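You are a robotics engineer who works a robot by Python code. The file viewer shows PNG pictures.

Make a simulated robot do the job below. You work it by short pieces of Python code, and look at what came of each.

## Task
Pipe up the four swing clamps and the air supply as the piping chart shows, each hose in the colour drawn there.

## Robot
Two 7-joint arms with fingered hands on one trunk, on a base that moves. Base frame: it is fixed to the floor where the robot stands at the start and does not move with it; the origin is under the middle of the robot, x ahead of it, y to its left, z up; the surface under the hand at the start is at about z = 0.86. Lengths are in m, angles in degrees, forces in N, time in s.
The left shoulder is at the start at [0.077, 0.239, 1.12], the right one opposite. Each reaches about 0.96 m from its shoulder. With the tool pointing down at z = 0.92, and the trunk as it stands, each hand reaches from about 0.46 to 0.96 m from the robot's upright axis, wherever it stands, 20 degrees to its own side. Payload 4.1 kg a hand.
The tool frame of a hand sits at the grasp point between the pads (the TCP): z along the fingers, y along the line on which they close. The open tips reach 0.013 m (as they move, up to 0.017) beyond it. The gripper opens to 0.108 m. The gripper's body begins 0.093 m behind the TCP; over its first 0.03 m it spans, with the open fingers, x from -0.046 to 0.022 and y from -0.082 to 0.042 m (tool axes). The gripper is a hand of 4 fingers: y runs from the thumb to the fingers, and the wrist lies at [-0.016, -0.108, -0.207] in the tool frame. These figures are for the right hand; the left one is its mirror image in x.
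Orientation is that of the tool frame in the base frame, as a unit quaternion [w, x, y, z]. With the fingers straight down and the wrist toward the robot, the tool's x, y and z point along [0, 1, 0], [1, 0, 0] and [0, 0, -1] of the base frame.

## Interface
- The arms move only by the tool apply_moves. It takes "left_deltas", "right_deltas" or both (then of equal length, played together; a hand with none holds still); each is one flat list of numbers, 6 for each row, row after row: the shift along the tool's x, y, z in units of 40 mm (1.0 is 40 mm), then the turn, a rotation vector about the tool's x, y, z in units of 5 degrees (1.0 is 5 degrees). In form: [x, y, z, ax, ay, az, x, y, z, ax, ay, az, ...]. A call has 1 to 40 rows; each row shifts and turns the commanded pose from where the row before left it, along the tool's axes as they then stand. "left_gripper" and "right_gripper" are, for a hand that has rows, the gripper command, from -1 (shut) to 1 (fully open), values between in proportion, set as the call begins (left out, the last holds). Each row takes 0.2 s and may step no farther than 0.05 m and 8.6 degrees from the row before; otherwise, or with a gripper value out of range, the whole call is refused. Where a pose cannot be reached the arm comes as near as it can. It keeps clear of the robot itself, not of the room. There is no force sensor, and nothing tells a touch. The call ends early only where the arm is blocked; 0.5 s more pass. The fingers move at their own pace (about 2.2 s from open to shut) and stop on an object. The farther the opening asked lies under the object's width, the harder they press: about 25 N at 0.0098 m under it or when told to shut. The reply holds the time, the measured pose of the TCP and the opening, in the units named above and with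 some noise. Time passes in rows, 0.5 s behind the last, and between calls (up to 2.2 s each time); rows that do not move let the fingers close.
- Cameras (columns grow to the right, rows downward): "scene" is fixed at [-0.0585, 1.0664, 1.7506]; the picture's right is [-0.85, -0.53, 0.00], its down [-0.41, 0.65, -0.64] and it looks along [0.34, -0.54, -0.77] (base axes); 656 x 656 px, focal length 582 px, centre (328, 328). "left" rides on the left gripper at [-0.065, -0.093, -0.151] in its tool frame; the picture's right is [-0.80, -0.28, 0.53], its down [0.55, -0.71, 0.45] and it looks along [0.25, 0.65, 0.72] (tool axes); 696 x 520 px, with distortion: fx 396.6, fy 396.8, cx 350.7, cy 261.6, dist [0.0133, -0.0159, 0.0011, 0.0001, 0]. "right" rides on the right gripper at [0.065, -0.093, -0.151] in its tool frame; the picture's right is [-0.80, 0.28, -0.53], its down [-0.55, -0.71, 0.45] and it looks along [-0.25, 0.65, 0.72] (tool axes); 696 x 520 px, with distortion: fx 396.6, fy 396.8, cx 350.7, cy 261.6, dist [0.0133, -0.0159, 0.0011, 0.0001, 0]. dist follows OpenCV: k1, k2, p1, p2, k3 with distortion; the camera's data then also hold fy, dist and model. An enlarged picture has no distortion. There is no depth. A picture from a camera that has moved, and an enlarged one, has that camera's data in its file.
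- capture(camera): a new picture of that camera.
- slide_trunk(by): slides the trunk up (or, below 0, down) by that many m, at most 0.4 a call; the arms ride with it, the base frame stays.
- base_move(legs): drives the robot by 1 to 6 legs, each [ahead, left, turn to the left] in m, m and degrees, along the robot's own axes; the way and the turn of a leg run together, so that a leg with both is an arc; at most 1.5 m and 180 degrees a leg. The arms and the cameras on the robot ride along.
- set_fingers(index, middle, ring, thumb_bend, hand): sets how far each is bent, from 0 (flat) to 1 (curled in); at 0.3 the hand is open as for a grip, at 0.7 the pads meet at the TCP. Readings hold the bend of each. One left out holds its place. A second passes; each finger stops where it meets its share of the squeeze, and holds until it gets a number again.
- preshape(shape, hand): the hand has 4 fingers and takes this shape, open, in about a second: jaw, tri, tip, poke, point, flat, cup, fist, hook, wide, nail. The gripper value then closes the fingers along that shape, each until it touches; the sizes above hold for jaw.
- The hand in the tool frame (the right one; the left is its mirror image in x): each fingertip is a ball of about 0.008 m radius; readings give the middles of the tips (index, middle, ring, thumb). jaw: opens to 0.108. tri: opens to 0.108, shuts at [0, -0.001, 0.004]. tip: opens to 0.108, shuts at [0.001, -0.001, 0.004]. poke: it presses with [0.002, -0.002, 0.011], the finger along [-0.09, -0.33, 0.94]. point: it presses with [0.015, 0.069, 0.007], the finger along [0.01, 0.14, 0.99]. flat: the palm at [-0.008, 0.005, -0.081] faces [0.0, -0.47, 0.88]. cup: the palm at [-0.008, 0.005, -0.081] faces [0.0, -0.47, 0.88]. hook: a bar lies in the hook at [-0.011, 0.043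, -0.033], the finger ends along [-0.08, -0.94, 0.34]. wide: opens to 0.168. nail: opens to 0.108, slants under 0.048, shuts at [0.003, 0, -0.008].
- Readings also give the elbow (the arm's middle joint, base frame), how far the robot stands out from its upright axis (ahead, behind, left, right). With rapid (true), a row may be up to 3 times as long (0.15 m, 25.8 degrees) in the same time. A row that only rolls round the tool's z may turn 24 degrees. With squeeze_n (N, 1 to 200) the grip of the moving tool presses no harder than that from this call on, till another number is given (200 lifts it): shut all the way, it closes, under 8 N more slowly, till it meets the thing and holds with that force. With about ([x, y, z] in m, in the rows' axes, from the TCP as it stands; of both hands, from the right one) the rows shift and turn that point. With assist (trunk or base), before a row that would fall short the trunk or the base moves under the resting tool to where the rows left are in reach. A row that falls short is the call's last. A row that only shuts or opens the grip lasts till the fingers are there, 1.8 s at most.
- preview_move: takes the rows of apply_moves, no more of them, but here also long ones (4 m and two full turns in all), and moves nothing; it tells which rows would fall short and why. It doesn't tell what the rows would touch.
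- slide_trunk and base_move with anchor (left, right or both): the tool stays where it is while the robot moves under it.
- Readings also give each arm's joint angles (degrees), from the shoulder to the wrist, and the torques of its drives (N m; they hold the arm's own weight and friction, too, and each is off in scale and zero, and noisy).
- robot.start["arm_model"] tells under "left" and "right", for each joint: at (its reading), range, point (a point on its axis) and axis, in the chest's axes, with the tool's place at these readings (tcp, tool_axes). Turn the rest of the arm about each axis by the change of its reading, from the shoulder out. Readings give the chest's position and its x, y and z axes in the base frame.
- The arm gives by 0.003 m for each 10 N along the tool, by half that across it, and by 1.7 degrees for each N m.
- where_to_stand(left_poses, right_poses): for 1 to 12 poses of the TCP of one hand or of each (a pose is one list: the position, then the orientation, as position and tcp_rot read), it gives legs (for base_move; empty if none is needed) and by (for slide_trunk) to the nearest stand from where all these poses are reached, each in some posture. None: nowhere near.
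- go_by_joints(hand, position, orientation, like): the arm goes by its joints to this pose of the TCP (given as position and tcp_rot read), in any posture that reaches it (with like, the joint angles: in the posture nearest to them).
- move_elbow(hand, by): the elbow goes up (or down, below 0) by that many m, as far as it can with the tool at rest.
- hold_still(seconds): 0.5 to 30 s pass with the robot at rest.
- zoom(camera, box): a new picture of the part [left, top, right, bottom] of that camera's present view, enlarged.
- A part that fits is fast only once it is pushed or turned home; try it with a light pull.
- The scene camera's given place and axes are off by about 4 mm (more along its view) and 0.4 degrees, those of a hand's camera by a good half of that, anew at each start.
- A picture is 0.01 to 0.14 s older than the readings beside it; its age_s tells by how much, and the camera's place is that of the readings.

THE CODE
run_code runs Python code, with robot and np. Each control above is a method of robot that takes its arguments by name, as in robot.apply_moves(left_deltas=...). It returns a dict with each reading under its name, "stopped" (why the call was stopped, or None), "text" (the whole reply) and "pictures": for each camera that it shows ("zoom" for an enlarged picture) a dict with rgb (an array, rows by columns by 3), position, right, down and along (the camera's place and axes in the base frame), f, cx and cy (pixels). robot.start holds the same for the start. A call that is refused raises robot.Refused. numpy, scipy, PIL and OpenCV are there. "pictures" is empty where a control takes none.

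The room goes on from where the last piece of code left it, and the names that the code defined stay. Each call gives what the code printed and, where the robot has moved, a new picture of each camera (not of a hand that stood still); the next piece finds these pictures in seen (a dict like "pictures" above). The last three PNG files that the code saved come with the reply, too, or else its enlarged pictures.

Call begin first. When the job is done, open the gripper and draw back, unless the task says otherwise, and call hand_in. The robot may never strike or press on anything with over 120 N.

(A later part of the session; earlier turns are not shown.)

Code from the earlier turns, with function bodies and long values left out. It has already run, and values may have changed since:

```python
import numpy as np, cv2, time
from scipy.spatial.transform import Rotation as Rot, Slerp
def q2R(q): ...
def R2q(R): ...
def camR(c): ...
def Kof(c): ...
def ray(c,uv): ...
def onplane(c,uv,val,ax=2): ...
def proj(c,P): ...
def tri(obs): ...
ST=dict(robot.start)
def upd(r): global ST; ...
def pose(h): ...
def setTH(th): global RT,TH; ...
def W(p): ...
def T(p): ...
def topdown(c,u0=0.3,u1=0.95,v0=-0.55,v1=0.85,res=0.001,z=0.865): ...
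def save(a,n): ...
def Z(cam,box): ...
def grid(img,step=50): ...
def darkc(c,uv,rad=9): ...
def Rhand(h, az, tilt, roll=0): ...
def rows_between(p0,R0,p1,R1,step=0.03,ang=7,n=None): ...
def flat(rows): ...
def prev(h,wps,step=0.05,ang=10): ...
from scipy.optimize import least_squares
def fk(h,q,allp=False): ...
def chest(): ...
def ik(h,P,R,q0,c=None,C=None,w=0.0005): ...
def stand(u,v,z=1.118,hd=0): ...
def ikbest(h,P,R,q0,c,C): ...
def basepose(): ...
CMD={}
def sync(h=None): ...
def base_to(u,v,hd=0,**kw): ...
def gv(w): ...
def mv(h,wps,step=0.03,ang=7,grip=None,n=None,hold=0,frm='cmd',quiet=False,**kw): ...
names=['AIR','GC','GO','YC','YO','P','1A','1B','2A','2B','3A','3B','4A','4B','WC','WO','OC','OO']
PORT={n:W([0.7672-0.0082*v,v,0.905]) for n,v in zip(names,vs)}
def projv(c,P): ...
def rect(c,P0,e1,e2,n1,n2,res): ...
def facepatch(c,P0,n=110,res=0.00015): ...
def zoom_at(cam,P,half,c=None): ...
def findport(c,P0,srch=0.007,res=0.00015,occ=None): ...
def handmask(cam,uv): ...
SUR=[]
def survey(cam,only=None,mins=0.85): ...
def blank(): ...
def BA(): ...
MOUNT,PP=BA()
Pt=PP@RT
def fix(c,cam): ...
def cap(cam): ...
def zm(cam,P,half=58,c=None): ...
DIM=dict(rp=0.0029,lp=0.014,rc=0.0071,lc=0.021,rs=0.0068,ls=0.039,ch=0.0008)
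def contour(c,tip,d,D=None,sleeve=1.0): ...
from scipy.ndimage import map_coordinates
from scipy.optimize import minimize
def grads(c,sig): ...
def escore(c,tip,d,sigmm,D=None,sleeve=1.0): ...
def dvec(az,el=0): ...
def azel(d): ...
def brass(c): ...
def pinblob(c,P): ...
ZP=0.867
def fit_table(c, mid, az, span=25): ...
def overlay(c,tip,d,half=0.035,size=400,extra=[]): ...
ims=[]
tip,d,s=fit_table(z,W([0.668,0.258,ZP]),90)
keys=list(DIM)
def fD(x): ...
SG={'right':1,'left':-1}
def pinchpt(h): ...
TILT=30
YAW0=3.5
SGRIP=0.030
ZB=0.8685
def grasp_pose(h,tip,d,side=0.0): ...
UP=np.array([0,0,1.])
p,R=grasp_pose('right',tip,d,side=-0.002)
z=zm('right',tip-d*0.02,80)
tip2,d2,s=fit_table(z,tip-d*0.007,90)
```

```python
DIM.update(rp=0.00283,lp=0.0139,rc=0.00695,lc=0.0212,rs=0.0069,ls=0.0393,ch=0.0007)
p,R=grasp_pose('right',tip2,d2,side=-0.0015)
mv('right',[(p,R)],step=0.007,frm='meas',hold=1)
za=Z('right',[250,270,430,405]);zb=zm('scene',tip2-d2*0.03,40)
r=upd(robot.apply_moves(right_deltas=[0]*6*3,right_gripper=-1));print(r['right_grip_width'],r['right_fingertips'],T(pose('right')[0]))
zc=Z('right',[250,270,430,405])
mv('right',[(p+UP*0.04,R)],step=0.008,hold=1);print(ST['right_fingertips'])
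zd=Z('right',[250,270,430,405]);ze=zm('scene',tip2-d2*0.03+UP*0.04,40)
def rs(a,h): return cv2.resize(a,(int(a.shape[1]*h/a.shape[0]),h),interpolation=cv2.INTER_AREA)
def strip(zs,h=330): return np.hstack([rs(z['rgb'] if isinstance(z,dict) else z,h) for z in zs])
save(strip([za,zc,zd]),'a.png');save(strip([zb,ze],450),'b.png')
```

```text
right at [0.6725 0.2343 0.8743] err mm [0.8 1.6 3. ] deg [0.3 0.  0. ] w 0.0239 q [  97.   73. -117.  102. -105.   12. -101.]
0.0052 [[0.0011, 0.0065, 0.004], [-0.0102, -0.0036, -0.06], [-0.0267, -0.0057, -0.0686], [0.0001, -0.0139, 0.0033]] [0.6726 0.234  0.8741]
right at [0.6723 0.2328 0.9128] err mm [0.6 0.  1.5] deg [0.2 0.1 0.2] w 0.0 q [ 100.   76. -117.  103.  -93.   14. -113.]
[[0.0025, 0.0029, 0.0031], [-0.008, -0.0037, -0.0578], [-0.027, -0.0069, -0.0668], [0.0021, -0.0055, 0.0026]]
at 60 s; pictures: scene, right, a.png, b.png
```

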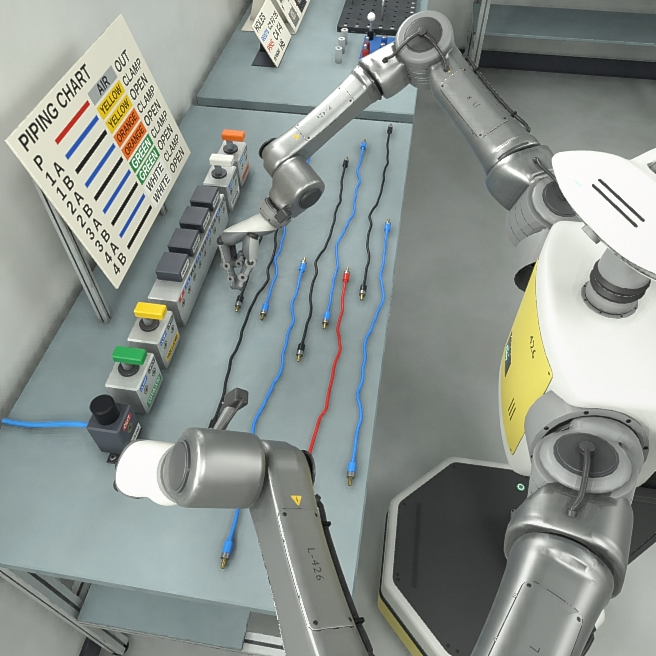

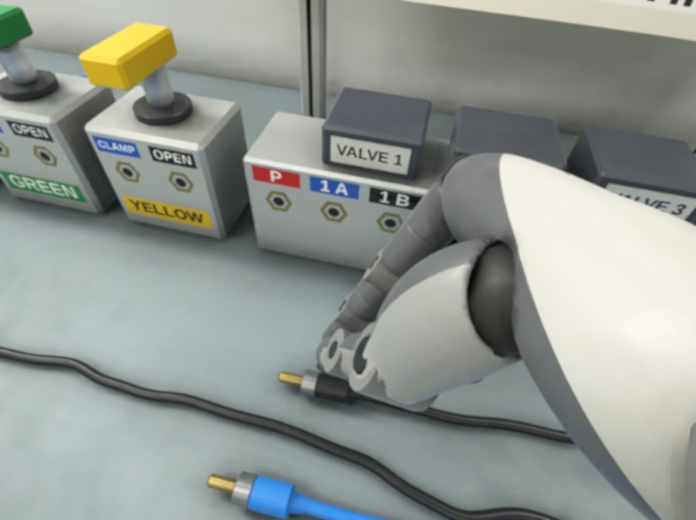

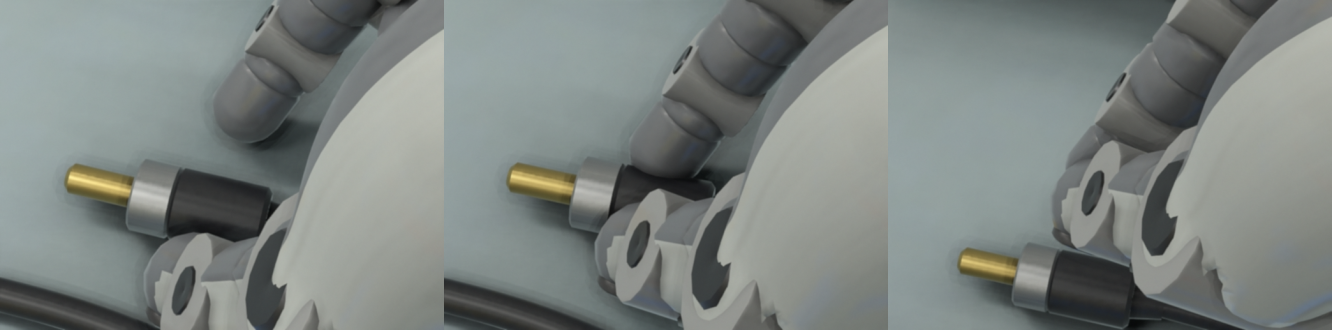

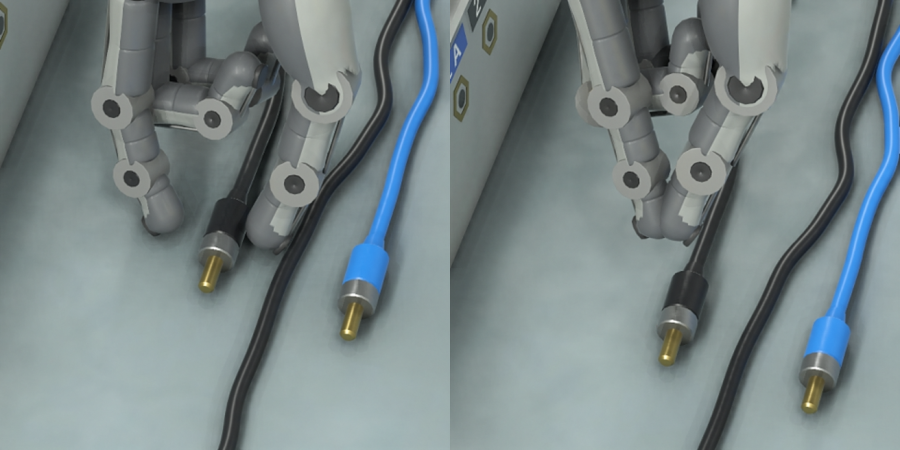

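```python
DONE={}
def localize(cam,only=None,maxz=2,mins=0.9,verbose=False,pre=[]):
    # corrects the hand's pose reading with the ports in view; returns (Re,tcp0,dt)
    c=cap(cam);H,Wd=c['rgb'].shape[:2];cand=[]
    for n in (only or names):
        if n in DONE: continue
        P=PORT[n];X=(P-c['position'])@camR(c)
        if X[2]<0.05 or abs(X[0]/X[2])>1 or abs(X[1]/X[2])>0.8: continue
        uv=proj(c,P)
        if not(15<uv[0]<Wd-15 and 15<uv[1]<H-15) or handmask(cam,uv): continue
        cand.append((np.linalg.norm(X),n))
    zs=list(pre);o=[];k=0
    for _,n in sorted(cand):
        P=PORT[n];z=None
        for zz in zs:
            u2=proj(zz,P)
            if 45<u2[0]<zz['rgb'].shape[1]-45 and 45<u2[1]<zz['rgb'].shape[0]-45: z=zz
        if z is None:
            if k>=maxz: continue
            z=zm(cam,P,125,c);zs.append(z);k+=1
        u2,s=findport(z,P,srch=0.006)
        if s>mins-(0.05 if n=='AIR' else 0): d=camR(z).T@ray(z,u2)[1];o.append((n,d[:2]/d[2]))
    R0=camR(c);p0=c['position'];tcp=p0+R0@np.array([0,0.038,0.185])
    def f(x):
        Re=Rot.from_rotvec(np.radians(x[3:])).as_matrix();p=tcp+Re@(p0-tcp)+x[:3]*1e-3;R=Re@R0;res=[]
        for n,d in o:
            X=(PORT[n]-p)@R;res+=list((X[:2]/X[2]-d)*X[2]/0.00004)
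        return np.r_[res,x[:3]/0.8,x[3:]/0.08]
    s=least_squares(f,np.zeros(6),loss='soft_l1');x=s.x
    if verbose: print(cam,[n for n,_ in o],'corr',np.round(T(x[:3]),2),np.round(x[3:],2),'res',np.round(np.abs(s.fun[:-6]).max()*0.04,3) if o else None)
    return dict(Re=Rot.from_rotvec(np.radians(x[3:])).as_matrix(),tcp=tcp,dt=x[:3]*1e-3,n=len(o))
def corrcam(c,L):
    c={k:v for k,v in c.items()};c['position']=L['tcp']+L['Re']@(c['position']-L['tcp'])+L['dt'];c['right'],c['down'],c['along']=(L['Re']@camR(c)).T;return c
def truepose(h,L):
    p,R=pose(h);return L['tcp']+L['Re']@(p-L['tcp'])+L['dt'],L['Re']@R
upd(robot.preshape(shape='tip',hand='right'))
R=Rhand('right',86.5,30)
mv('right',[(W([0.690,0.30,0.91]),R)],grip=gv(0.022),hold=6,frm='meas')
for zc in(0.885,0.878,0.875,0.873,0.871,0.869,0.867,0.875,0.885):
    mv('right',[(W([0.690,0.30,zc]),R)],step=0.008,hold=1,quiet=True);L=localize('right',maxz=1)
    print(zc,'read',T(pose('right')[0]),'true',T(truepose('right',L)[0]),L['n'],np.array(ST['right_fingertips'])[[0,3]].ravel(),ST['chest position'][2])
blank()
```

```text
right at [0.6904 0.3011 0.9089] err mm [ 0.4  1.1 -1.1] deg [-0.2 -0.4 -0.2] w 0.0192 q [ 100.   67. -110.  102. -110.   22.  -91.]
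0.885 read [0.692  0.2994 0.883 ] true [0.6924 0.2997 0.8824] 2 [-0.0004  0.0187  0.0047 -0.0009 -0.0203  0.0031] 1.1186
0.878 read [0.6908 0.2985 0.8759] true [0.6905 0.2995 0.8757] 1 [-0.0004  0.0187  0.0047 -0.0009 -0.0203  0.0031] 1.1186
0.875 read [0.6913 0.3008 0.8749] true [0.6909 0.3011 0.8744] 1 [-0.0004  0.0187  0.0047 -0.0009 -0.0203  0.0031] 1.1187
0.873 read [0.6894 0.2996 0.8737] true [0.6891 0.3001 0.8733] 1 [-0.0004  0.0187  0.0047 -0.0017 -0.0198  0.0034] 1.119
0.871 read [0.689  0.2995 0.8741] true [0.6886 0.2999 0.8737] 1 [-0.0004  0.0187  0.0047 -0.001  -0.0195  0.0026] 1.1192
0.869 read [0.6889 0.2995 0.8741] true [0.6895 0.3002 0.8751] 1 [-0.0004  0.0187  0.0047 -0.001  -0.0195  0.0026] 1.1198
0.867 read [0.6889 0.2997 0.8736] true [0.6895 0.3004 0.8747] 1 [-0.0004  0.0187  0.0047 -0.001  -0.0195  0.0026] 1.1198
0.875 read [0.6919 0.2989 0.8744] true [0.6921 0.2992 0.8746] 1 [-0.0004  0.0187  0.0047 -0.001  -0.0195  0.0026] 1.1185
0.885 read [0.6916 0.2984 0.885 ] true [0.6914 0.2989 0.8849] 2 [-0.0004  0.0187  0.0047 -0.001  -0.0195  0.0026] 1.1185
at 70 s; pictures: scene, right, x.png
```

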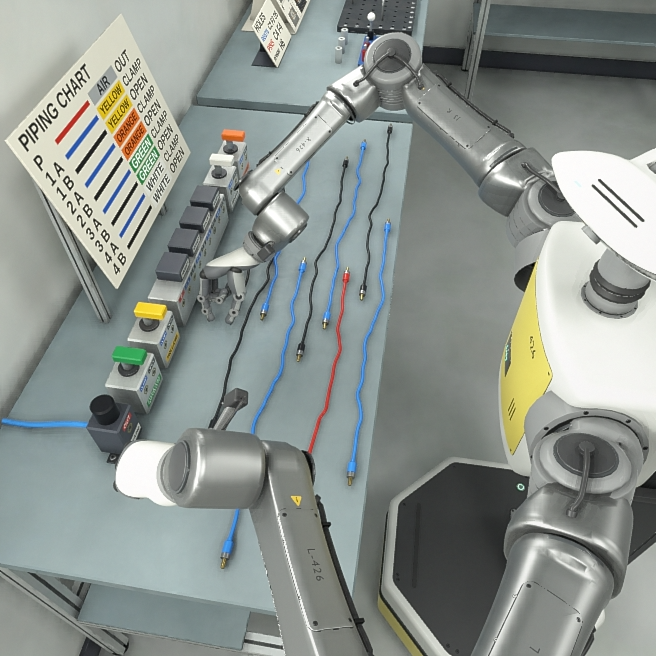

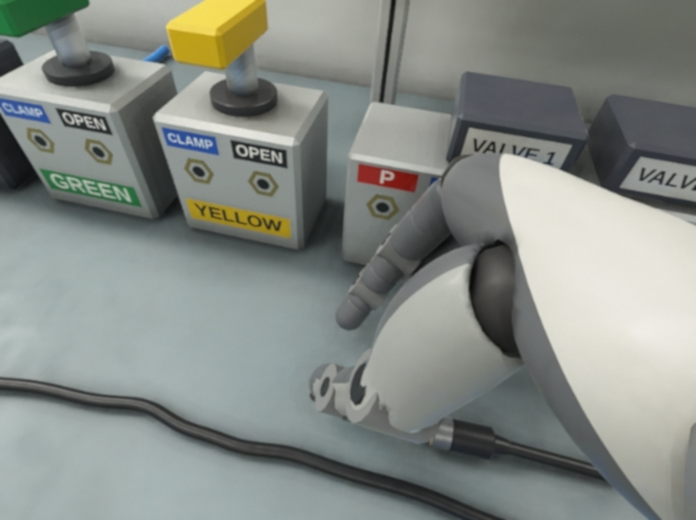

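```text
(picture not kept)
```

```python
mv('right',[(W([0.67,0.32,0.93]),R)],quiet=True)
upd(robot.preshape(shape='nail',hand='right'));print(ST['right_fingertips'])
zs=[]
for w in(0.04,0.024,0.014,0.004):
    r=upd(robot.apply_moves(right_deltas=[0]*6*2,right_gripper=gv(w)));print(w,r['right_grip_width'],r['right_fingertips'],r['right_bend'])
    zs.append(zm('scene',pose('right')[0]+UP*0.015,28))
save(strip(zs,400),'a.png')
```

```text
[[0.0003, 0.0599, 0.0045], [-0.0096, -0.0042, -0.0508], [-0.0267, -0.0081, -0.0593], [-0.0068, -0.0607, 0.0016]]
0.04 0.0402 [[0.0009, 0.0267, -0.0081], [-0.0096, -0.0042, -0.0508], [-0.0267, -0.0081, -0.0593], [-0.0009, -0.0288, -0.0094]] [0.62, 0.93, 0.95, 0.29]
0.024 0.022 [[0.0017, 0.017, -0.0081], [-0.0095, -0.004, -0.0524], [-0.0275, -0.0077, -0.0617], [0.0009, -0.0184, -0.0097]] [0.71, 0.94, 0.96, 0.31]
0.014 0.0137 [[0.0016, 0.0139, -0.0081], [-0.0087, -0.0039, -0.0514], [-0.0267, -0.0079, -0.0588], [0.0017, -0.0154, -0.0092]] [0.72, 0.93, 0.95, 0.3]
0.004 0.003 [[0.0028, 0.0091, -0.0078], [-0.0098, -0.0037, -0.0506], [-0.0269, -0.0081, -0.0603], [0.0017, -0.0091, -0.0086]] [0.73, 0.93, 0.95, 0.3]
at 77 s; pictures: scene, right, a.png
```

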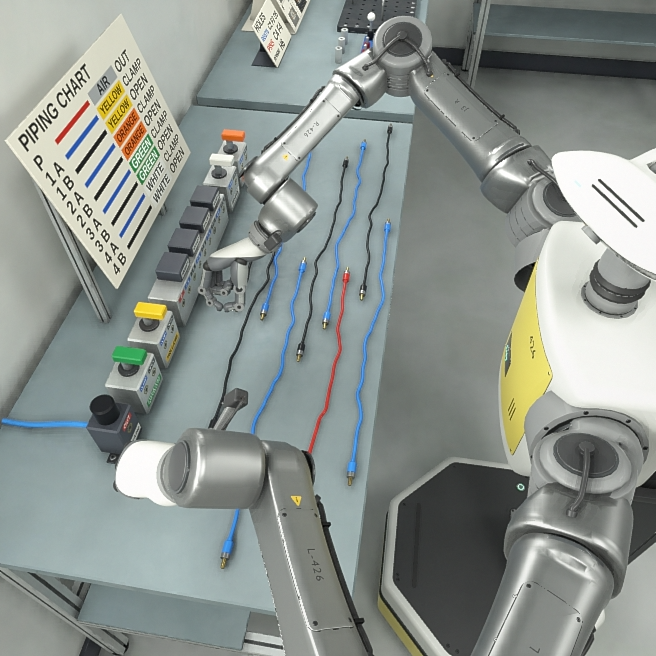

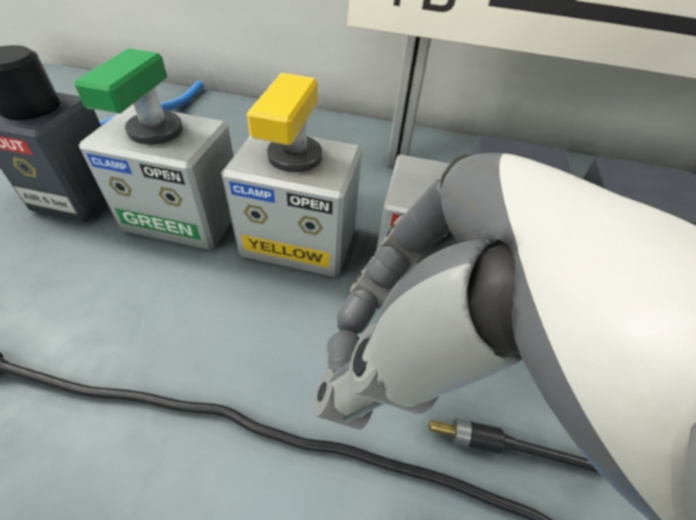

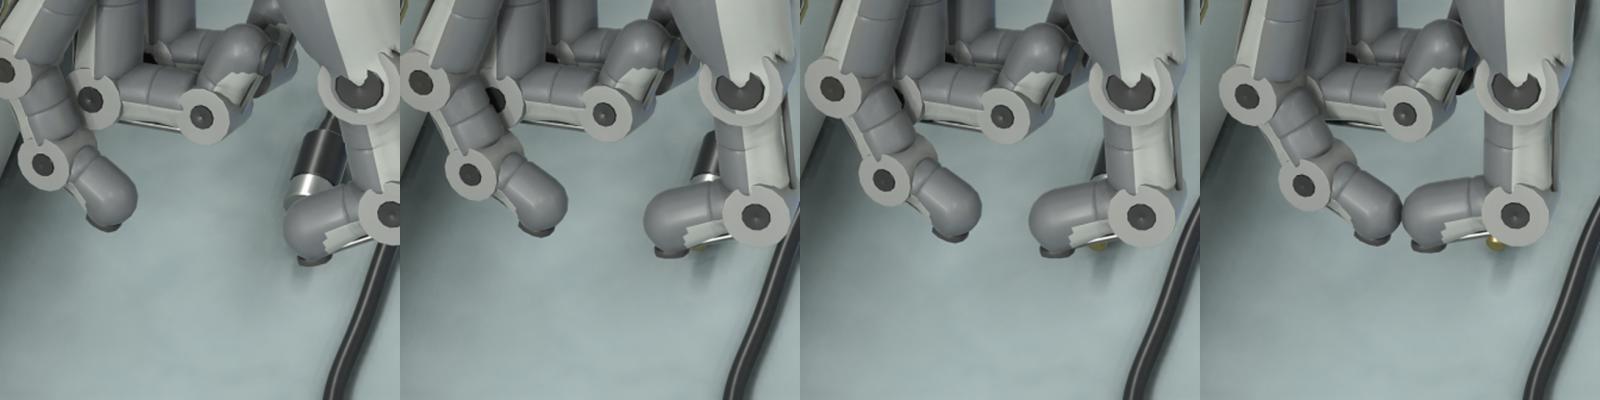

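```python
upd(robot.preshape(shape='tip',hand='right'))
ZB=0.8706
p,R=grasp_pose('right',tip2,d2)
mv('right',[(p+UP*0.05-d2*0.02,R)],grip=gv(0.022),hold=5,quiet=True)
z=zm('right',tip2-d2*0.02,80);tip3,d3,s=fit_table(z,tip2-d2*0.007,90);print(T(tip3),azel(d3),s)
p,R=grasp_pose('right',tip3,d3)
mv('right',[(p+UP*0.025,R),(p,R)],step=0.01,frm='meas',hold=1)
za=zm('scene',tip3-d3*0.03,22)
r=upd(robot.apply_moves(right_deltas=[0]*6*6,right_gripper=-1,squeeze_n=6));print(r['right_grip_width'],r['right_fingertips'],T(pose('right')[0]))
zb=zm('scene',tip3-d3*0.03,22)
mv('right',[(p+UP*0.015,R)],step=0.005,hold=1);print(ST['right_fingertips'])
zc=zm('scene',tip3-d3*0.03+UP*0.015,22)
save(strip([za,zb,zc],450),'b.png')
```

```text
[0.6678 0.2655 0.867 ] (np.float64(91.11807142815746), np.float64(0.0)) 0.5570031205106865
right at [0.6705 0.2335 0.8745] err mm [1.2 0.2 1.1] deg [0.2 0.5 0. ] w 0.0216 q [  96.   74. -117.  101.  -96.   12. -112.]
0.0065 [[0.0011, 0.0118, 0.0045], [-0.0095, -0.0028, -0.0617], [-0.0273, -0.0057, -0.0708], [-0.0005, -0.0122, 0.0026]] [0.6694 0.232  0.876 ]
right at [0.6697 0.2326 0.8897] err mm [ 0.4 -0.6  1.3] deg [0.2 0.5 0. ] w 0.0069 q [  98.   75. -118.  102.  -92.   12. -116.]
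[[0.0013, 0.0105, 0.0048], [-0.0095, -0.0021, -0.063], [-0.0273, -0.0044, -0.0713], [-0.0005, -0.0122, 0.0026]]
at 87 s; pictures: scene, right, b.png
```

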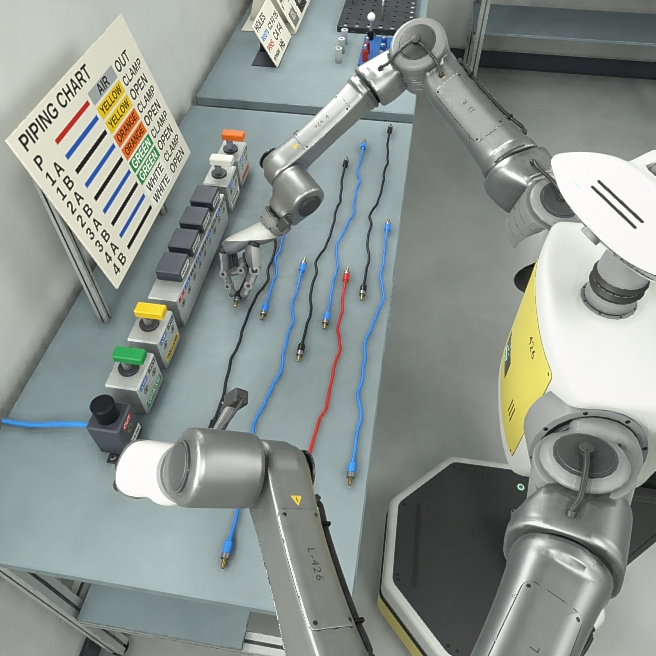

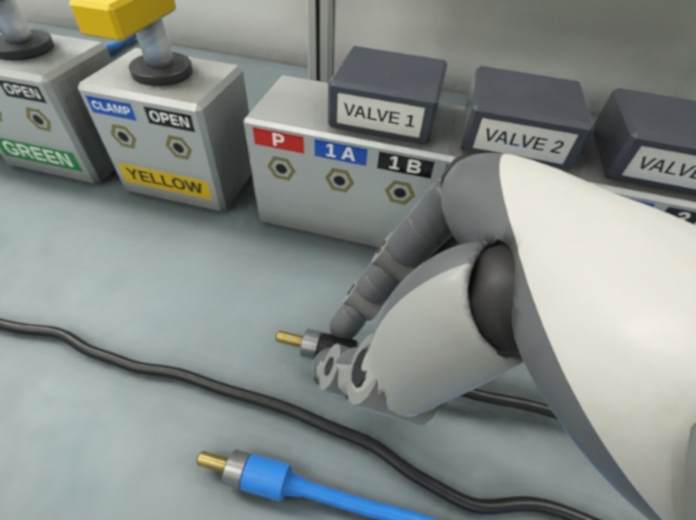

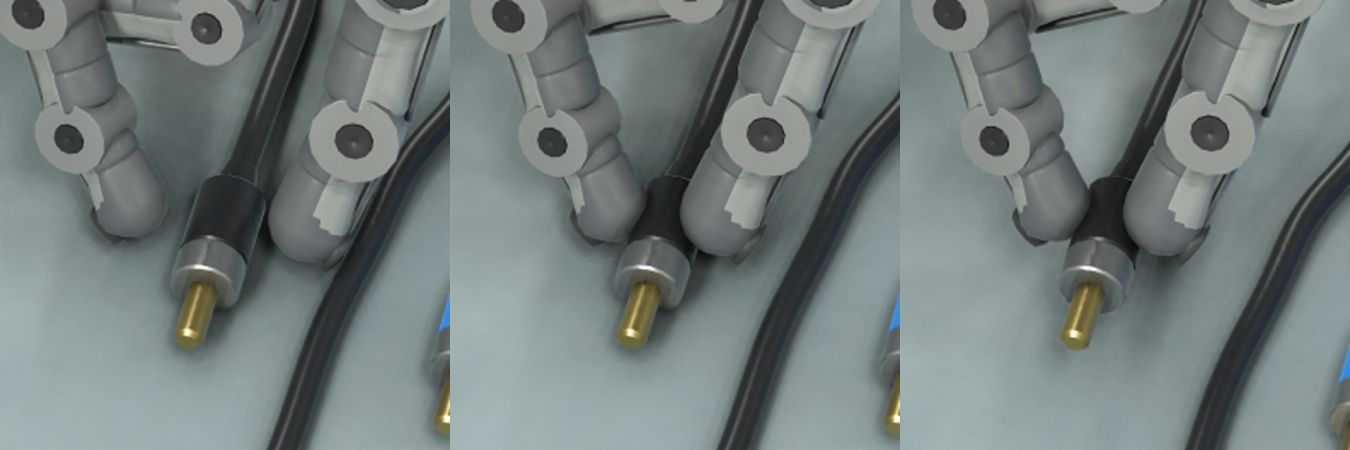

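```python
def fit3d(views,tip0,d0,sigs=(0.6,0.35,0.18),sleeve=0.6,prior=None,starts=None):
    az0,el0=azel(d0);mid0=tip0-d0*0.012
    def mk(x): d=dvec(az0+x[3]*4,el0+x[4]*4);return mid0+W(x[:3])*1e-3+d*0.012,d
    def f(x,sg): 
        t,d=mk(x);return -sum(escore(c,t,d,sg,None,sleeve) for c in views)/len(views)+(prior(t,d) if prior else 0)
    out=[]
    for x in (starts or [np.zeros(5)]):
        x=np.array(x,float)
        for sg in sigs:
            s=minimize(f,x,args=(sg,),method='Nelder-Mead',options=dict(initial_simplex=np.vstack([x,x+np.eye(5)*sg*1.3]),xatol=0.02,fatol=2e-4));x=s.x
        out.append((s.fun,tuple(x)))
    fv,x=min(out);t,d=mk(np.array(x));return t,d,[round(escore(c,t,d,0.18,None,sleeve),2) for c in views]
def inhand(h,tip,d,ps=None):
    p,R=ps or pose(h);return R.T@(tip-p),R.T@d
L=localize('right',verbose=True)
g=tip3+UP*0.014
z1=corrcam(zm('right',g-d3*0.015,80),L);z2=zm('scene',g-d3*0.015,40)
m,e=tri([(z1,pinblob(z1,g-d3*0.007)),(z2,pinblob(z2,g-d3*0.007))]);print(T(m),e)
t,d,s=fit3d([z1,z2],m+d3*0.007,d3,starts=[[0,0,0,0,e_] for e_ in(-2,0,2)]);print(T(t),azel(d),s)
ps=truepose('right',L);print('tcp',T(ps[0]));ft=np.array(ST['right_fingertips'])[[0,3]]@ps[1].T+ps[0];print('tips',ft@RT,'grip point',T(t-d*0.03))
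def circ(im,c,P,r,half=0.035,size=400,tip=None,d=None): pass
save(np.hstack([overlay(z1,t,d,size=600,extra=ft),overlay(z2,t,d,size=600,extra=ft)]),'a.png')
```

```text
right ['1A', 'P', 'YO', 'YC'] corr [-0.33 -0.4  -0.11] [0.03 0.01 0.01] res 0.02
[0.6696 0.2595 0.882 ] [0.0002676960196766111, 0.000267696019676523]
[0.6697 0.2659 0.8813] (np.float64(91.08161133882642), np.float64(1.1355045667386048)) [0.54, 0.46]
tcp [0.6694 0.2322 0.8896]
tips [[0.68   0.2353 0.886 ]
 [0.6572 0.2336 0.8872]] grip point [0.6703 0.2359 0.8808]
at 87 s; pictures: a.png
```

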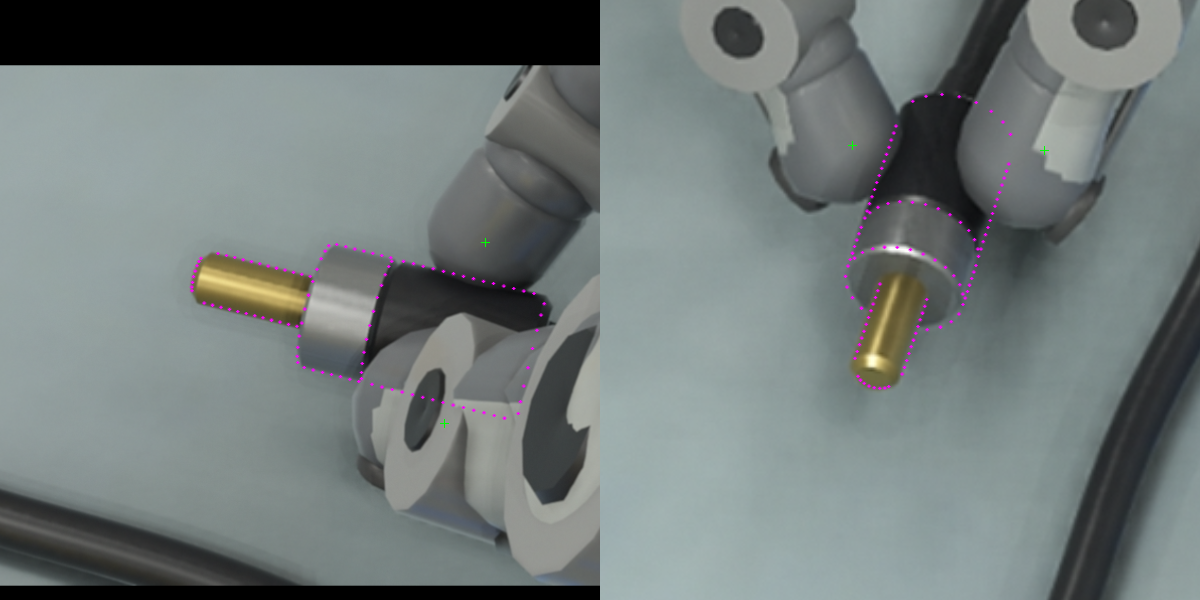

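```python
IH={'right':inhand('right',t,d,ps)};print(IH)
def camrel(h):
    c=cap(h);p,R=pose(h);return R.T@(c['position']-p),R.T@camR(c),c
CR={h:camrel(h) for h in('left','right')}
def camat(h,p,R):
    a,B,c=CR[h];c=dict(c);c['position']=p+R@a;c['right'],c['down'],c['along']=(R@B).T;return c
def obs_pose(port,du=-0.19,dv=0.37,dz=0.21,az=-108,tilt=42):
    R=Rhand('left',az,tilt);return PORT[port]+W([du,dv,dz])-R@CR['left'][0],R
po,Ro=obs_pose('2B');print(T(po),proj(camat('left',po,Ro),PORT['2B']))
AX=W([1,0,0])
def ins_pose(h,port,gap,R0=None):
    # hand pose that puts the held pin's tip 'gap' before the port, on its axis
    tl,dl=IH[h]
    if R0 is None: R0=Rhand(h,0,TILT)
    dd=R0@dl;ax=np.cross(dd,AX);R=Rot.from_rotvec(ax/(np.linalg.norm(ax)+1e-12)*np.arcsin(min(1,np.linalg.norm(ax)))).as_matrix()@R0
    return PORT[port]-AX*gap-R@tl,R
p1,R1=ins_pose('right','2B',0.015);p0,R0=CMD['right']
print(T(p1))
mv('left',[(po+UP*0.04,Ro),(po,Ro)])
mv('right',[(p0+UP*0.04,R0),(p1-AX*0.03+UP*0.01,R1),(p1,R1)],step=0.015,ang=5,hold=2)
print(ST['right_fingertips'])
g=PORT['2B']-AX*0.015
z1=zm('right',g-AX*0.005,90);z2=zm('left',g-AX*0.005,45)
save(strip([z1,z2],517),'a.png')
```

```text
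{'right': (array([ 0.025 , -0.001 ,  0.0241]), array([ 0.8724, -0.06  ,  0.4852]))}
[0.6448 0.4417 0.959 ] [505.5848 175.7407]
[0.7128 0.1534 0.9187]
left at [0.6455 0.4393 0.9592] err mm [ 0.7 -2.4  0.2] deg [-0.   0.  -0.1] w 0.0123 q [ 70.  55. -71. 120.  58. -36.  88.]
right at [0.7116 0.153  0.9189] err mm [-1.2 -0.4  0.2] deg [0.2 0.6 0.2] w 0.0 q [ 100.   57. -105.   96. -113.   89.  -16.]
[[0.0015, 0.0062, 0.0034], [-0.0095, -0.0021, -0.063], [-0.0273, -0.0044, -0.0713], [0.0006, -0.0063, 0.0031]]
at 95 s; pictures: scene, right, left, a.png
```

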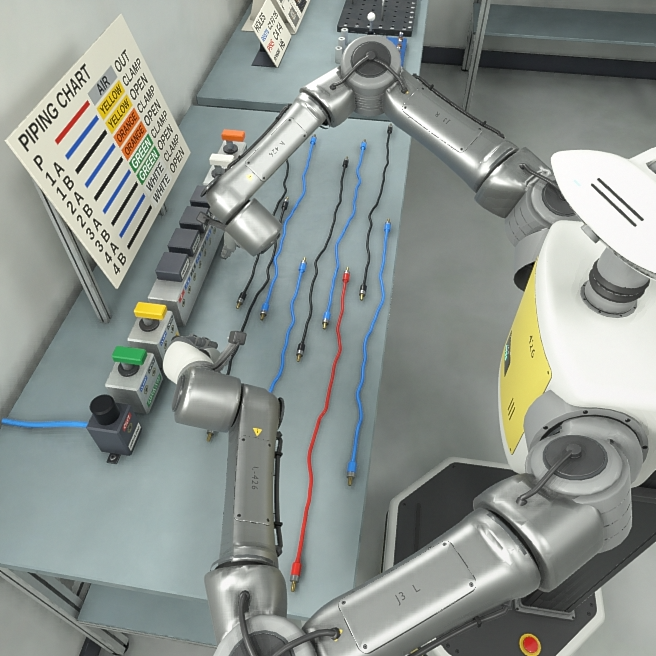

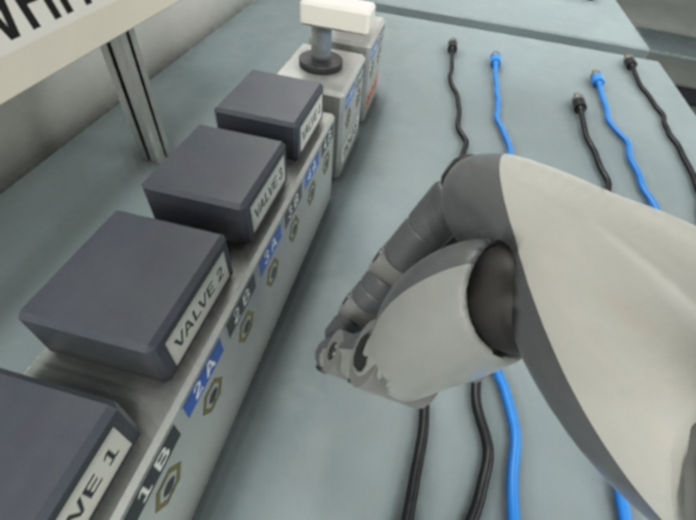

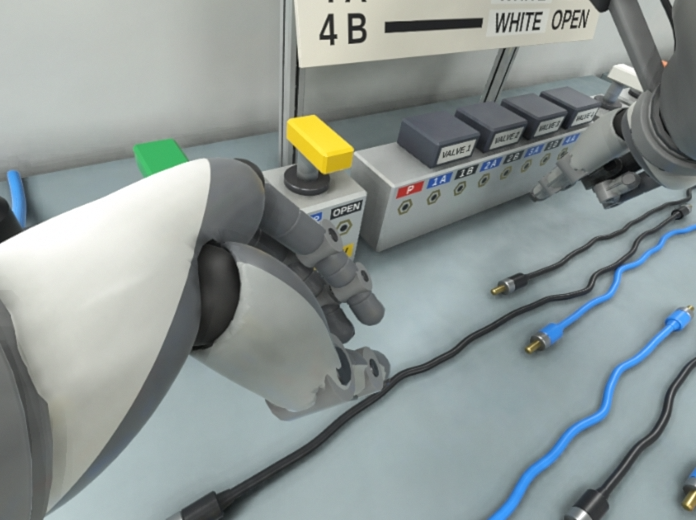

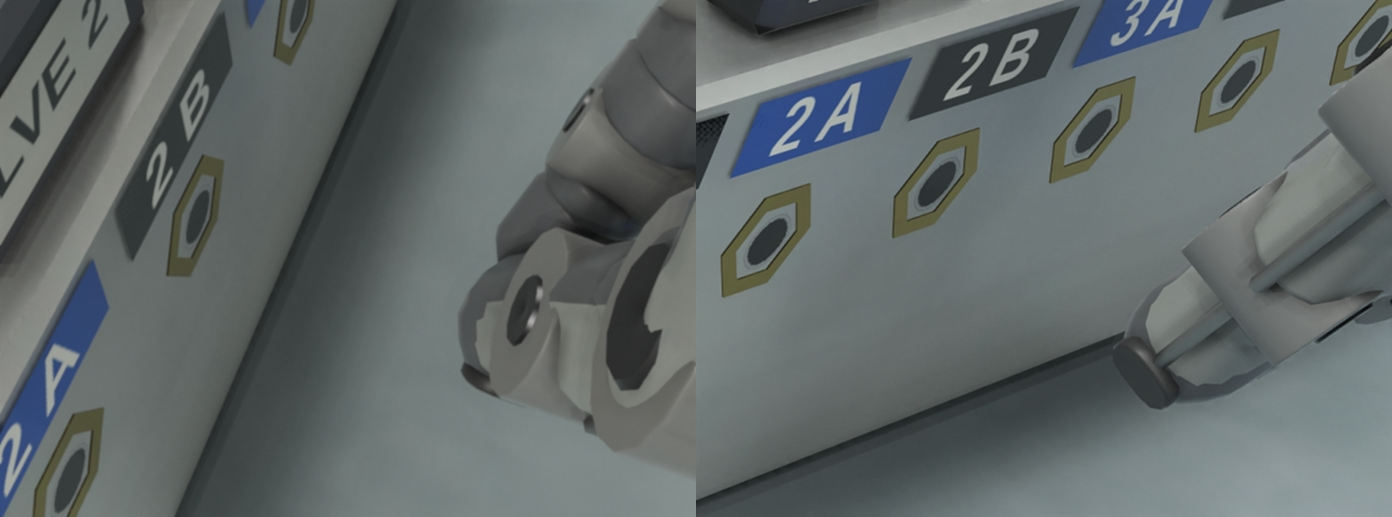

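```python
mv('right',[(W([0.66,0.17,0.95]),Rhand('right',40,25)),(W([0.665,0.215,0.92]),Rhand('right',87,8))],grip=gv(0.022),quiet=True,hold=2)
z=zm('right',tip3-d3*0.02,80);tip4,d4,s=fit_table(z,tip3-d3*0.007,90);print(T(tip4),azel(d4),s)
TILT=8;ZB=0.8675;YAW0=2.5
p,R=grasp_pose('right',tip4,d4,side=-0.0005)
mv('right',[(p+UP*0.025,R),(p,R)],step=0.01,frm='meas',hold=1)
def tipsW(h,ps=None):
    ps=ps or pose(h);return np.array(ST[h+'_fingertips'])[[0,3]]@ps[1].T+ps[0]
print(tipsW('right')@RT)
za=zm('scene',tip4-d4*0.03,22)
r=upd(robot.apply_moves(right_deltas=[0]*6*6,right_gripper=-1,squeeze_n=5));print(r['right_grip_width'],tipsW('right')@RT)
zb=zm('scene',tip4-d4*0.03,22)
mv('right',[(p+UP*0.012,R)],step=0.004,hold=1);print(ST['right_grip_width'],tipsW('right')@RT)
zs=[za,zb];g=tip4+UP*0.01
for i in range(4):
    z1=zm('right',g-d4*0.015,80);z2=zm('scene',g-d4*0.015,40)
    m,e=tri([(z1,pinblob(z1,g-d4*0.007)),(z2,pinblob(z2,g-d4*0.007))])
    t,d,s=fit3d([z1,z2],m+d4*0.007,d4);print(ST['t'],ST['right_grip_width'],T(t-d*0.03),np.round(azel(d),1),s,proj(z1,t))
    if i in(0,3): zs.append(zm('scene',tip4-d4*0.03+UP*0.01,22))
    if i<3: upd(robot.hold_still(seconds=4))
save(strip(zs,350),'b.png')
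```

```text
[0.6682 0.2569 0.867 ] (np.float64(86.35470378203601), np.float64(0.0)) 0.5081343025709734
right at [0.6676 0.2274 0.8709] err mm [-0.1  1.6  0. ] deg [ 0.4  0.3 -0.3] w 0.0232 q [ 101.   68. -112.  106. -116.   41.  -94.]
[[0.6807 0.2277 0.8681]
 [0.6525 0.2295 0.8695]]
0.0083 [[0.678  0.2275 0.8699]
 [0.653  0.2295 0.8702]]
right at [0.6676 0.2264 0.8811] err mm [-0.1  0.5 -1.8] deg [ 0.4  0.3 -0.3] w 0.0064 q [ 102.   68. -112.  106. -115.   42.  -95.]
0.0064 [[0.6795 0.2269 0.877 ]
 [0.6538 0.2292 0.8779]]
103.9 0.0064 [0.6673 0.2256 0.874 ] [86.6  1.9] [0.46, 0.41] [227.773  204.7789]
108.0 0.0064 [0.6671 0.2256 0.8739] [86.1  1.5] [0.45, 0.41] [229.4785 206.5851]
112.0 0.0077 [0.6672 0.2256 0.8743] [85.3  2. ] [0.46, 0.42] [233.8277 201.5598]
116.5 0.0101 [0.6668 0.2257 0.8749] [84.6  1.7] [0.46, 0.4] [234.4563 198.927 ]
at 116 s; pictures: scene, right, b.png
```

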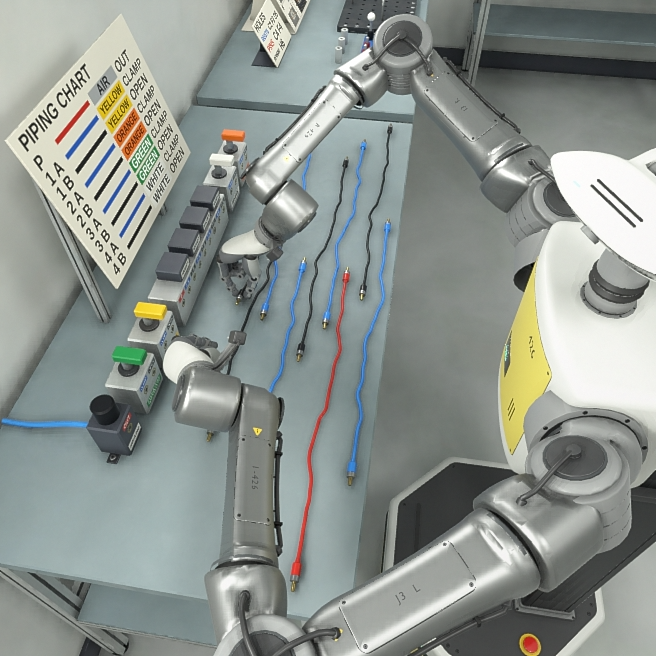

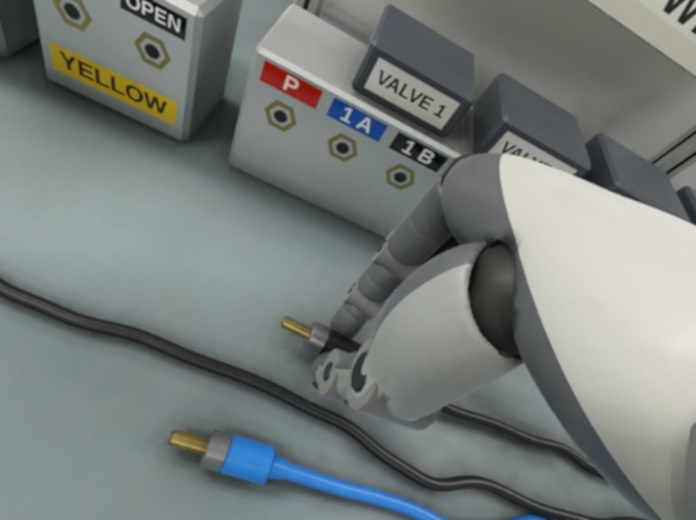

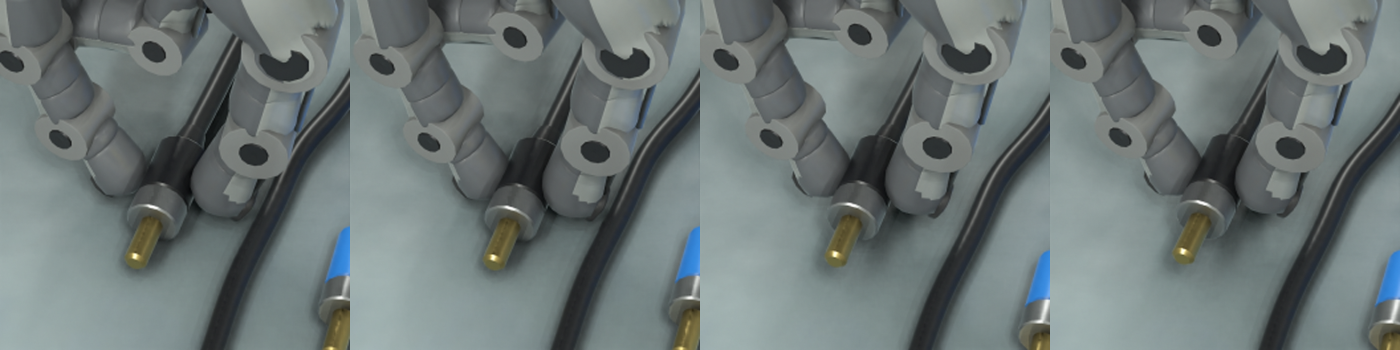

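```python
def look():
    z1=zm('right',g-d4*0.015,80);z2=zm('scene',g-d4*0.015,40)
    m,e=tri([(z1,pinblob(z1,g-d4*0.007)),(z2,pinblob(z2,g-d4*0.007))])
    t,d,s=fit3d([z1,z2],m+d4*0.007,d4);tw=tipsW('right')
    print(ST['t'],'w',ST['right_grip_width'],'gp',T(t-d*0.03),'below tips mm',round((tw[:,2].mean()-(t-d*0.03)[2])*1000,1),np.round(azel(d),1),s,np.round(proj(z1,t)),ST['right_bend'],round(np.linalg.norm(tw[0]-tw[1]),4))
    return t,d
for i in range(2):
    upd(robot.hold_still(seconds=4));look()
for sq in(8,12):
    upd(robot.apply_moves(right_deltas=[0]*6*3,right_gripper=-1,squeeze_n=sq));print('squeeze',sq);look()
    for i in range(2):
        upd(robot.hold_still(seconds=4));look()
save(zm('scene',tip4-d4*0.03+UP*0.01,22)['rgb'][::2,::2],'b.png')
```

```text
120.5 w 0.0101 gp [0.6669 0.2257 0.8749] below tips mm 2.7 [84.8  1.7] [0.45, 0.41] [234. 199.] [0.66, 0.97, 0.99, 0.66] 0.0263
124.5 w 0.0101 gp [0.6668 0.2256 0.8745] below tips mm 3.1 [85.3  2.6] [0.46, 0.41] [234. 202.] [0.66, 0.97, 0.99, 0.66] 0.0263
squeeze 8
125.6 w 0.0082 gp [0.6665 0.2257 0.8742] below tips mm 3.3 [86.3  2. ] [0.45, 0.41] [229. 210.] [0.67, 0.98, 0.99, 0.67] 0.0255
129.6 w 0.0094 gp [0.6665 0.2257 0.8744] below tips mm 3.0 [86.2  1.8] [0.45, 0.42] [230. 210.] [0.67, 0.98, 0.99, 0.66] 0.0251
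133.6 w 0.0094 gp [0.6664 0.2257 0.8746] below tips mm 2.8 [86.   1.4] [0.46, 0.42] [230. 210.] [0.67, 0.98, 0.99, 0.66] 0.0251
squeeze 12
134.7 w 0.0082 gp [0.667  0.2256 0.8739] below tips mm 3.3 [85.7  2.2] [0.47, 0.4] [231. 205.] [0.66, 1.0, 1.0, 0.66] 0.0246
138.7 w 0.0079 gp [0.6669 0.2257 0.8739] below tips mm 3.6 [85.6  1.8] [0.47, 0.41] [230. 207.] [0.66, 1.0, 1.0, 0.66] 0.0248
142.7 w 0.0081 gp [0.6667 0.2257 0.874 ] below tips mm 3.6 [86.9  2. ] [0.45, 0.41] [227. 211.] [0.67, 1.0, 1.0, 0.67] 0.0248
at 143 s; pictures: scene, b.png
```

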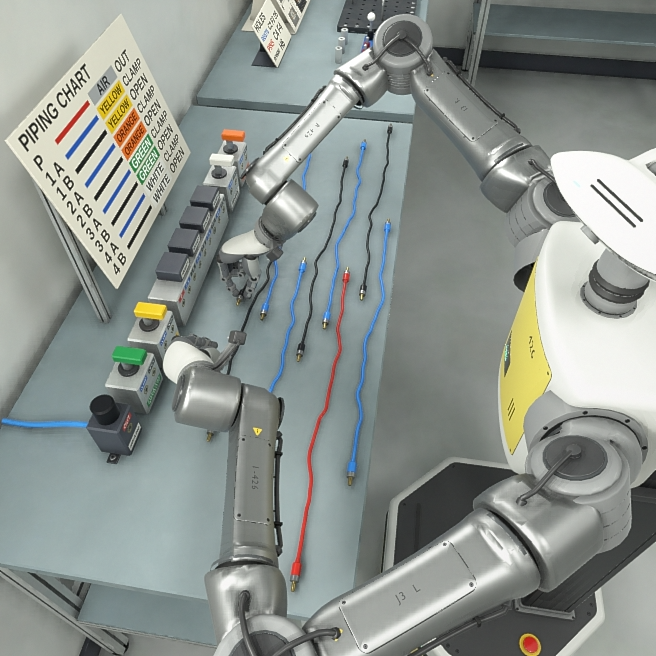

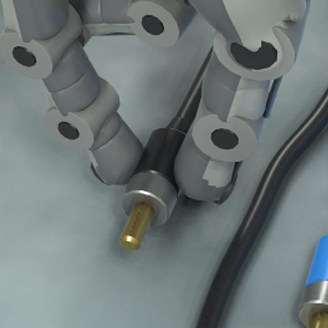

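```python
upd(robot.apply_moves(right_deltas=[0]*6*3,right_gripper=-1,squeeze_n=9))
t,d=look();IH['right']=inhand('right',t,d);print(IH)
p1,R1=ins_pose('right','2B',0.04);p0,R0=CMD['right']
mv('right',[(p0+UP*0.035,R0),(p1,R1)],step=0.01,ang=4,hold=2)
print(ST['right_fingertips'])
g=PORT['2B']-AX*0.04
Lr=localize('right',verbose=True,mins=0.85);Ll=localize('left',verbose=True,only=['1B','2A','2B','3A','3B'])
ps=truepose('right',Lr);tg=ps[0]+ps[1]@IH['right'][0];dg=ps[1]@IH['right'][1]
z1=corrcam(zm('right',tg-AX*0.005,90),Lr);z2=corrcam(zm('left',tg+AX*0.01,58),Ll)
m,e=tri([(z1,pinblob(z1,tg-dg*0.007)),(z2,pinblob(z2,tg-dg*0.007))]);print(T(m),e,T(tg-dg*0.007))
t,d,s=fit3d([z1,z2],m+dg*0.007,dg,starts=[[0,0,0,0,e_] for e_ in(-2,0,2)]);print('tip-port',T(t-PORT['2B'])*1000,azel(d),s)
save(np.hstack([overlay(z1,t,d,half=0.05,size=600,extra=[PORT['2B']]),overlay(z2,t,d,half=0.05,size=600,extra=[PORT['2B']])]),'a.png')
```

```text
143.8 w 0.008 gp [0.6669 0.2257 0.8734] below tips mm 4.1 [87.4  2.5] [0.47, 0.4] [226. 213.] [0.67, 0.99, 1.0, 0.67] 0.0249
{'right': (array([ 0.028 , -0.0026,  0.0104]), array([ 0.9927, -0.0658,  0.1015]))}
right at [0.6941 0.152  0.9164] err mm [ 1.8  0.2 -0.9] deg [0.1 0.4 0. ] w 0.0084 q [ 105.   53. -113.   82.  -92.   90.  -39.]
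[[0.0019, 0.0111, 0.0042], [-0.0089, -0.0031, -0.0608], [-0.0272, -0.0066, -0.0669], [0.0003, -0.0137, 0.003]]
right [] corr [0. 0. 0.] [0. 0. 0.] res None
left ['1B', '2A', '2B', '3A', '3B'] corr [ 0.18  0.65 -0.21] [-0.09 -0.02  0.06] res 0.027
[0.7162 0.1547 0.9127] [0.0011060994282525171, 0.0011060994282526462] [0.7161 0.1526 0.9088]
tip-port [-38.797    1.3034   2.4069] (np.float64(2.8681816794766757), np.float64(4.833661626813172)) [0.52, 0.33]
at 152 s; pictures: scene, right, a.png
```

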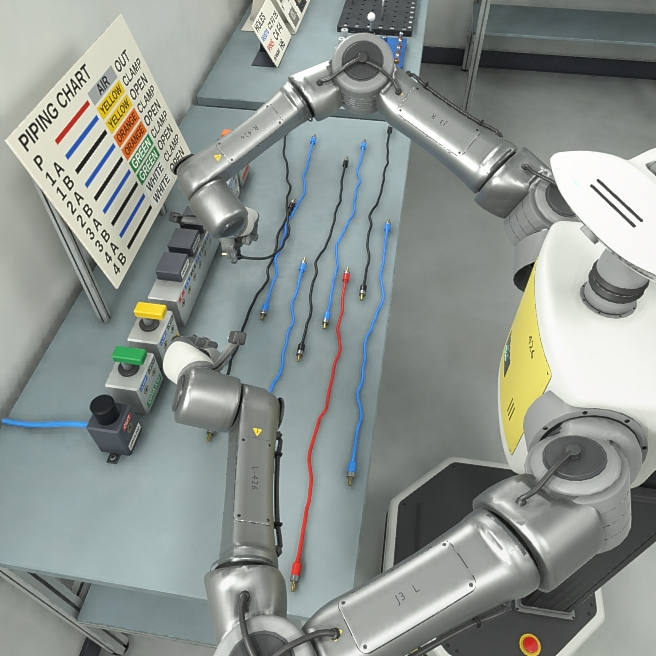

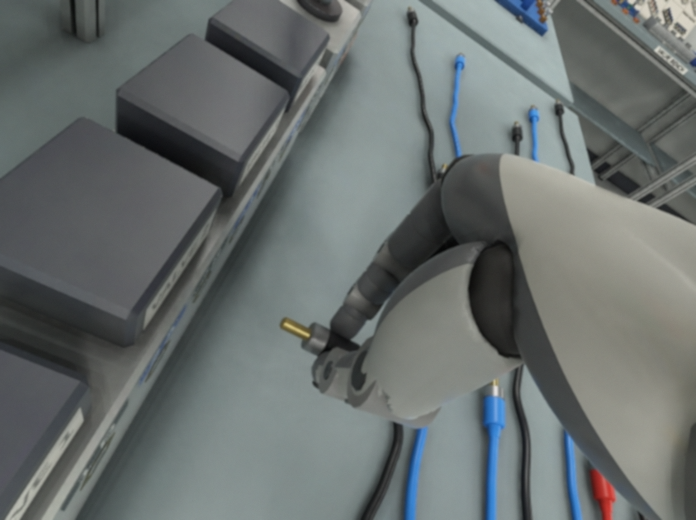

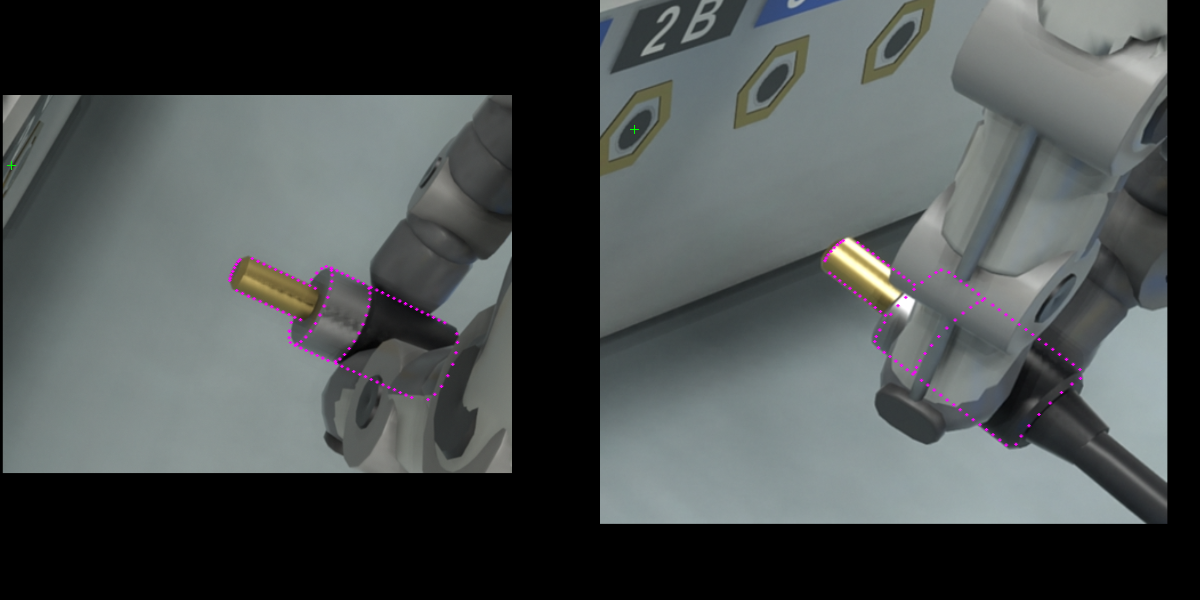

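```python
def near(port,k=2):
    i=names.index(port);return names[max(0,i-k):i+k+1]
def obsview(cam,port,tg,half=50,k=2,verbose=False):
    c=cap(cam);z=zm(cam,(tg+PORT[port])/2 if np.linalg.norm(tg-PORT[port])<0.03 else tg,half,c)
    L=localize(cam,only=[n for n in near(port,k+1)],pre=[z],verbose=verbose)
    return corrcam(z,L),L
tg,dg=t,d
V=[]
for kw in(dict(du=-0.15,dv=0.36,dz=0.13,az=-108,tilt=55),dict(du=-0.11,dv=0.33,dz=0.30,az=-112,tilt=35)):
    po,Ro=obs_pose('2B',**kw);print(T(po),proj(camat('left',po,Ro),PORT['2B']))
```

```text
[0.6741 0.3986 0.8953] [506.214  186.6898]
[0.7265 0.4153 1.0437] [524.1439 257.1036]
at 152 s; pictures: none, as the robot has not moved
```

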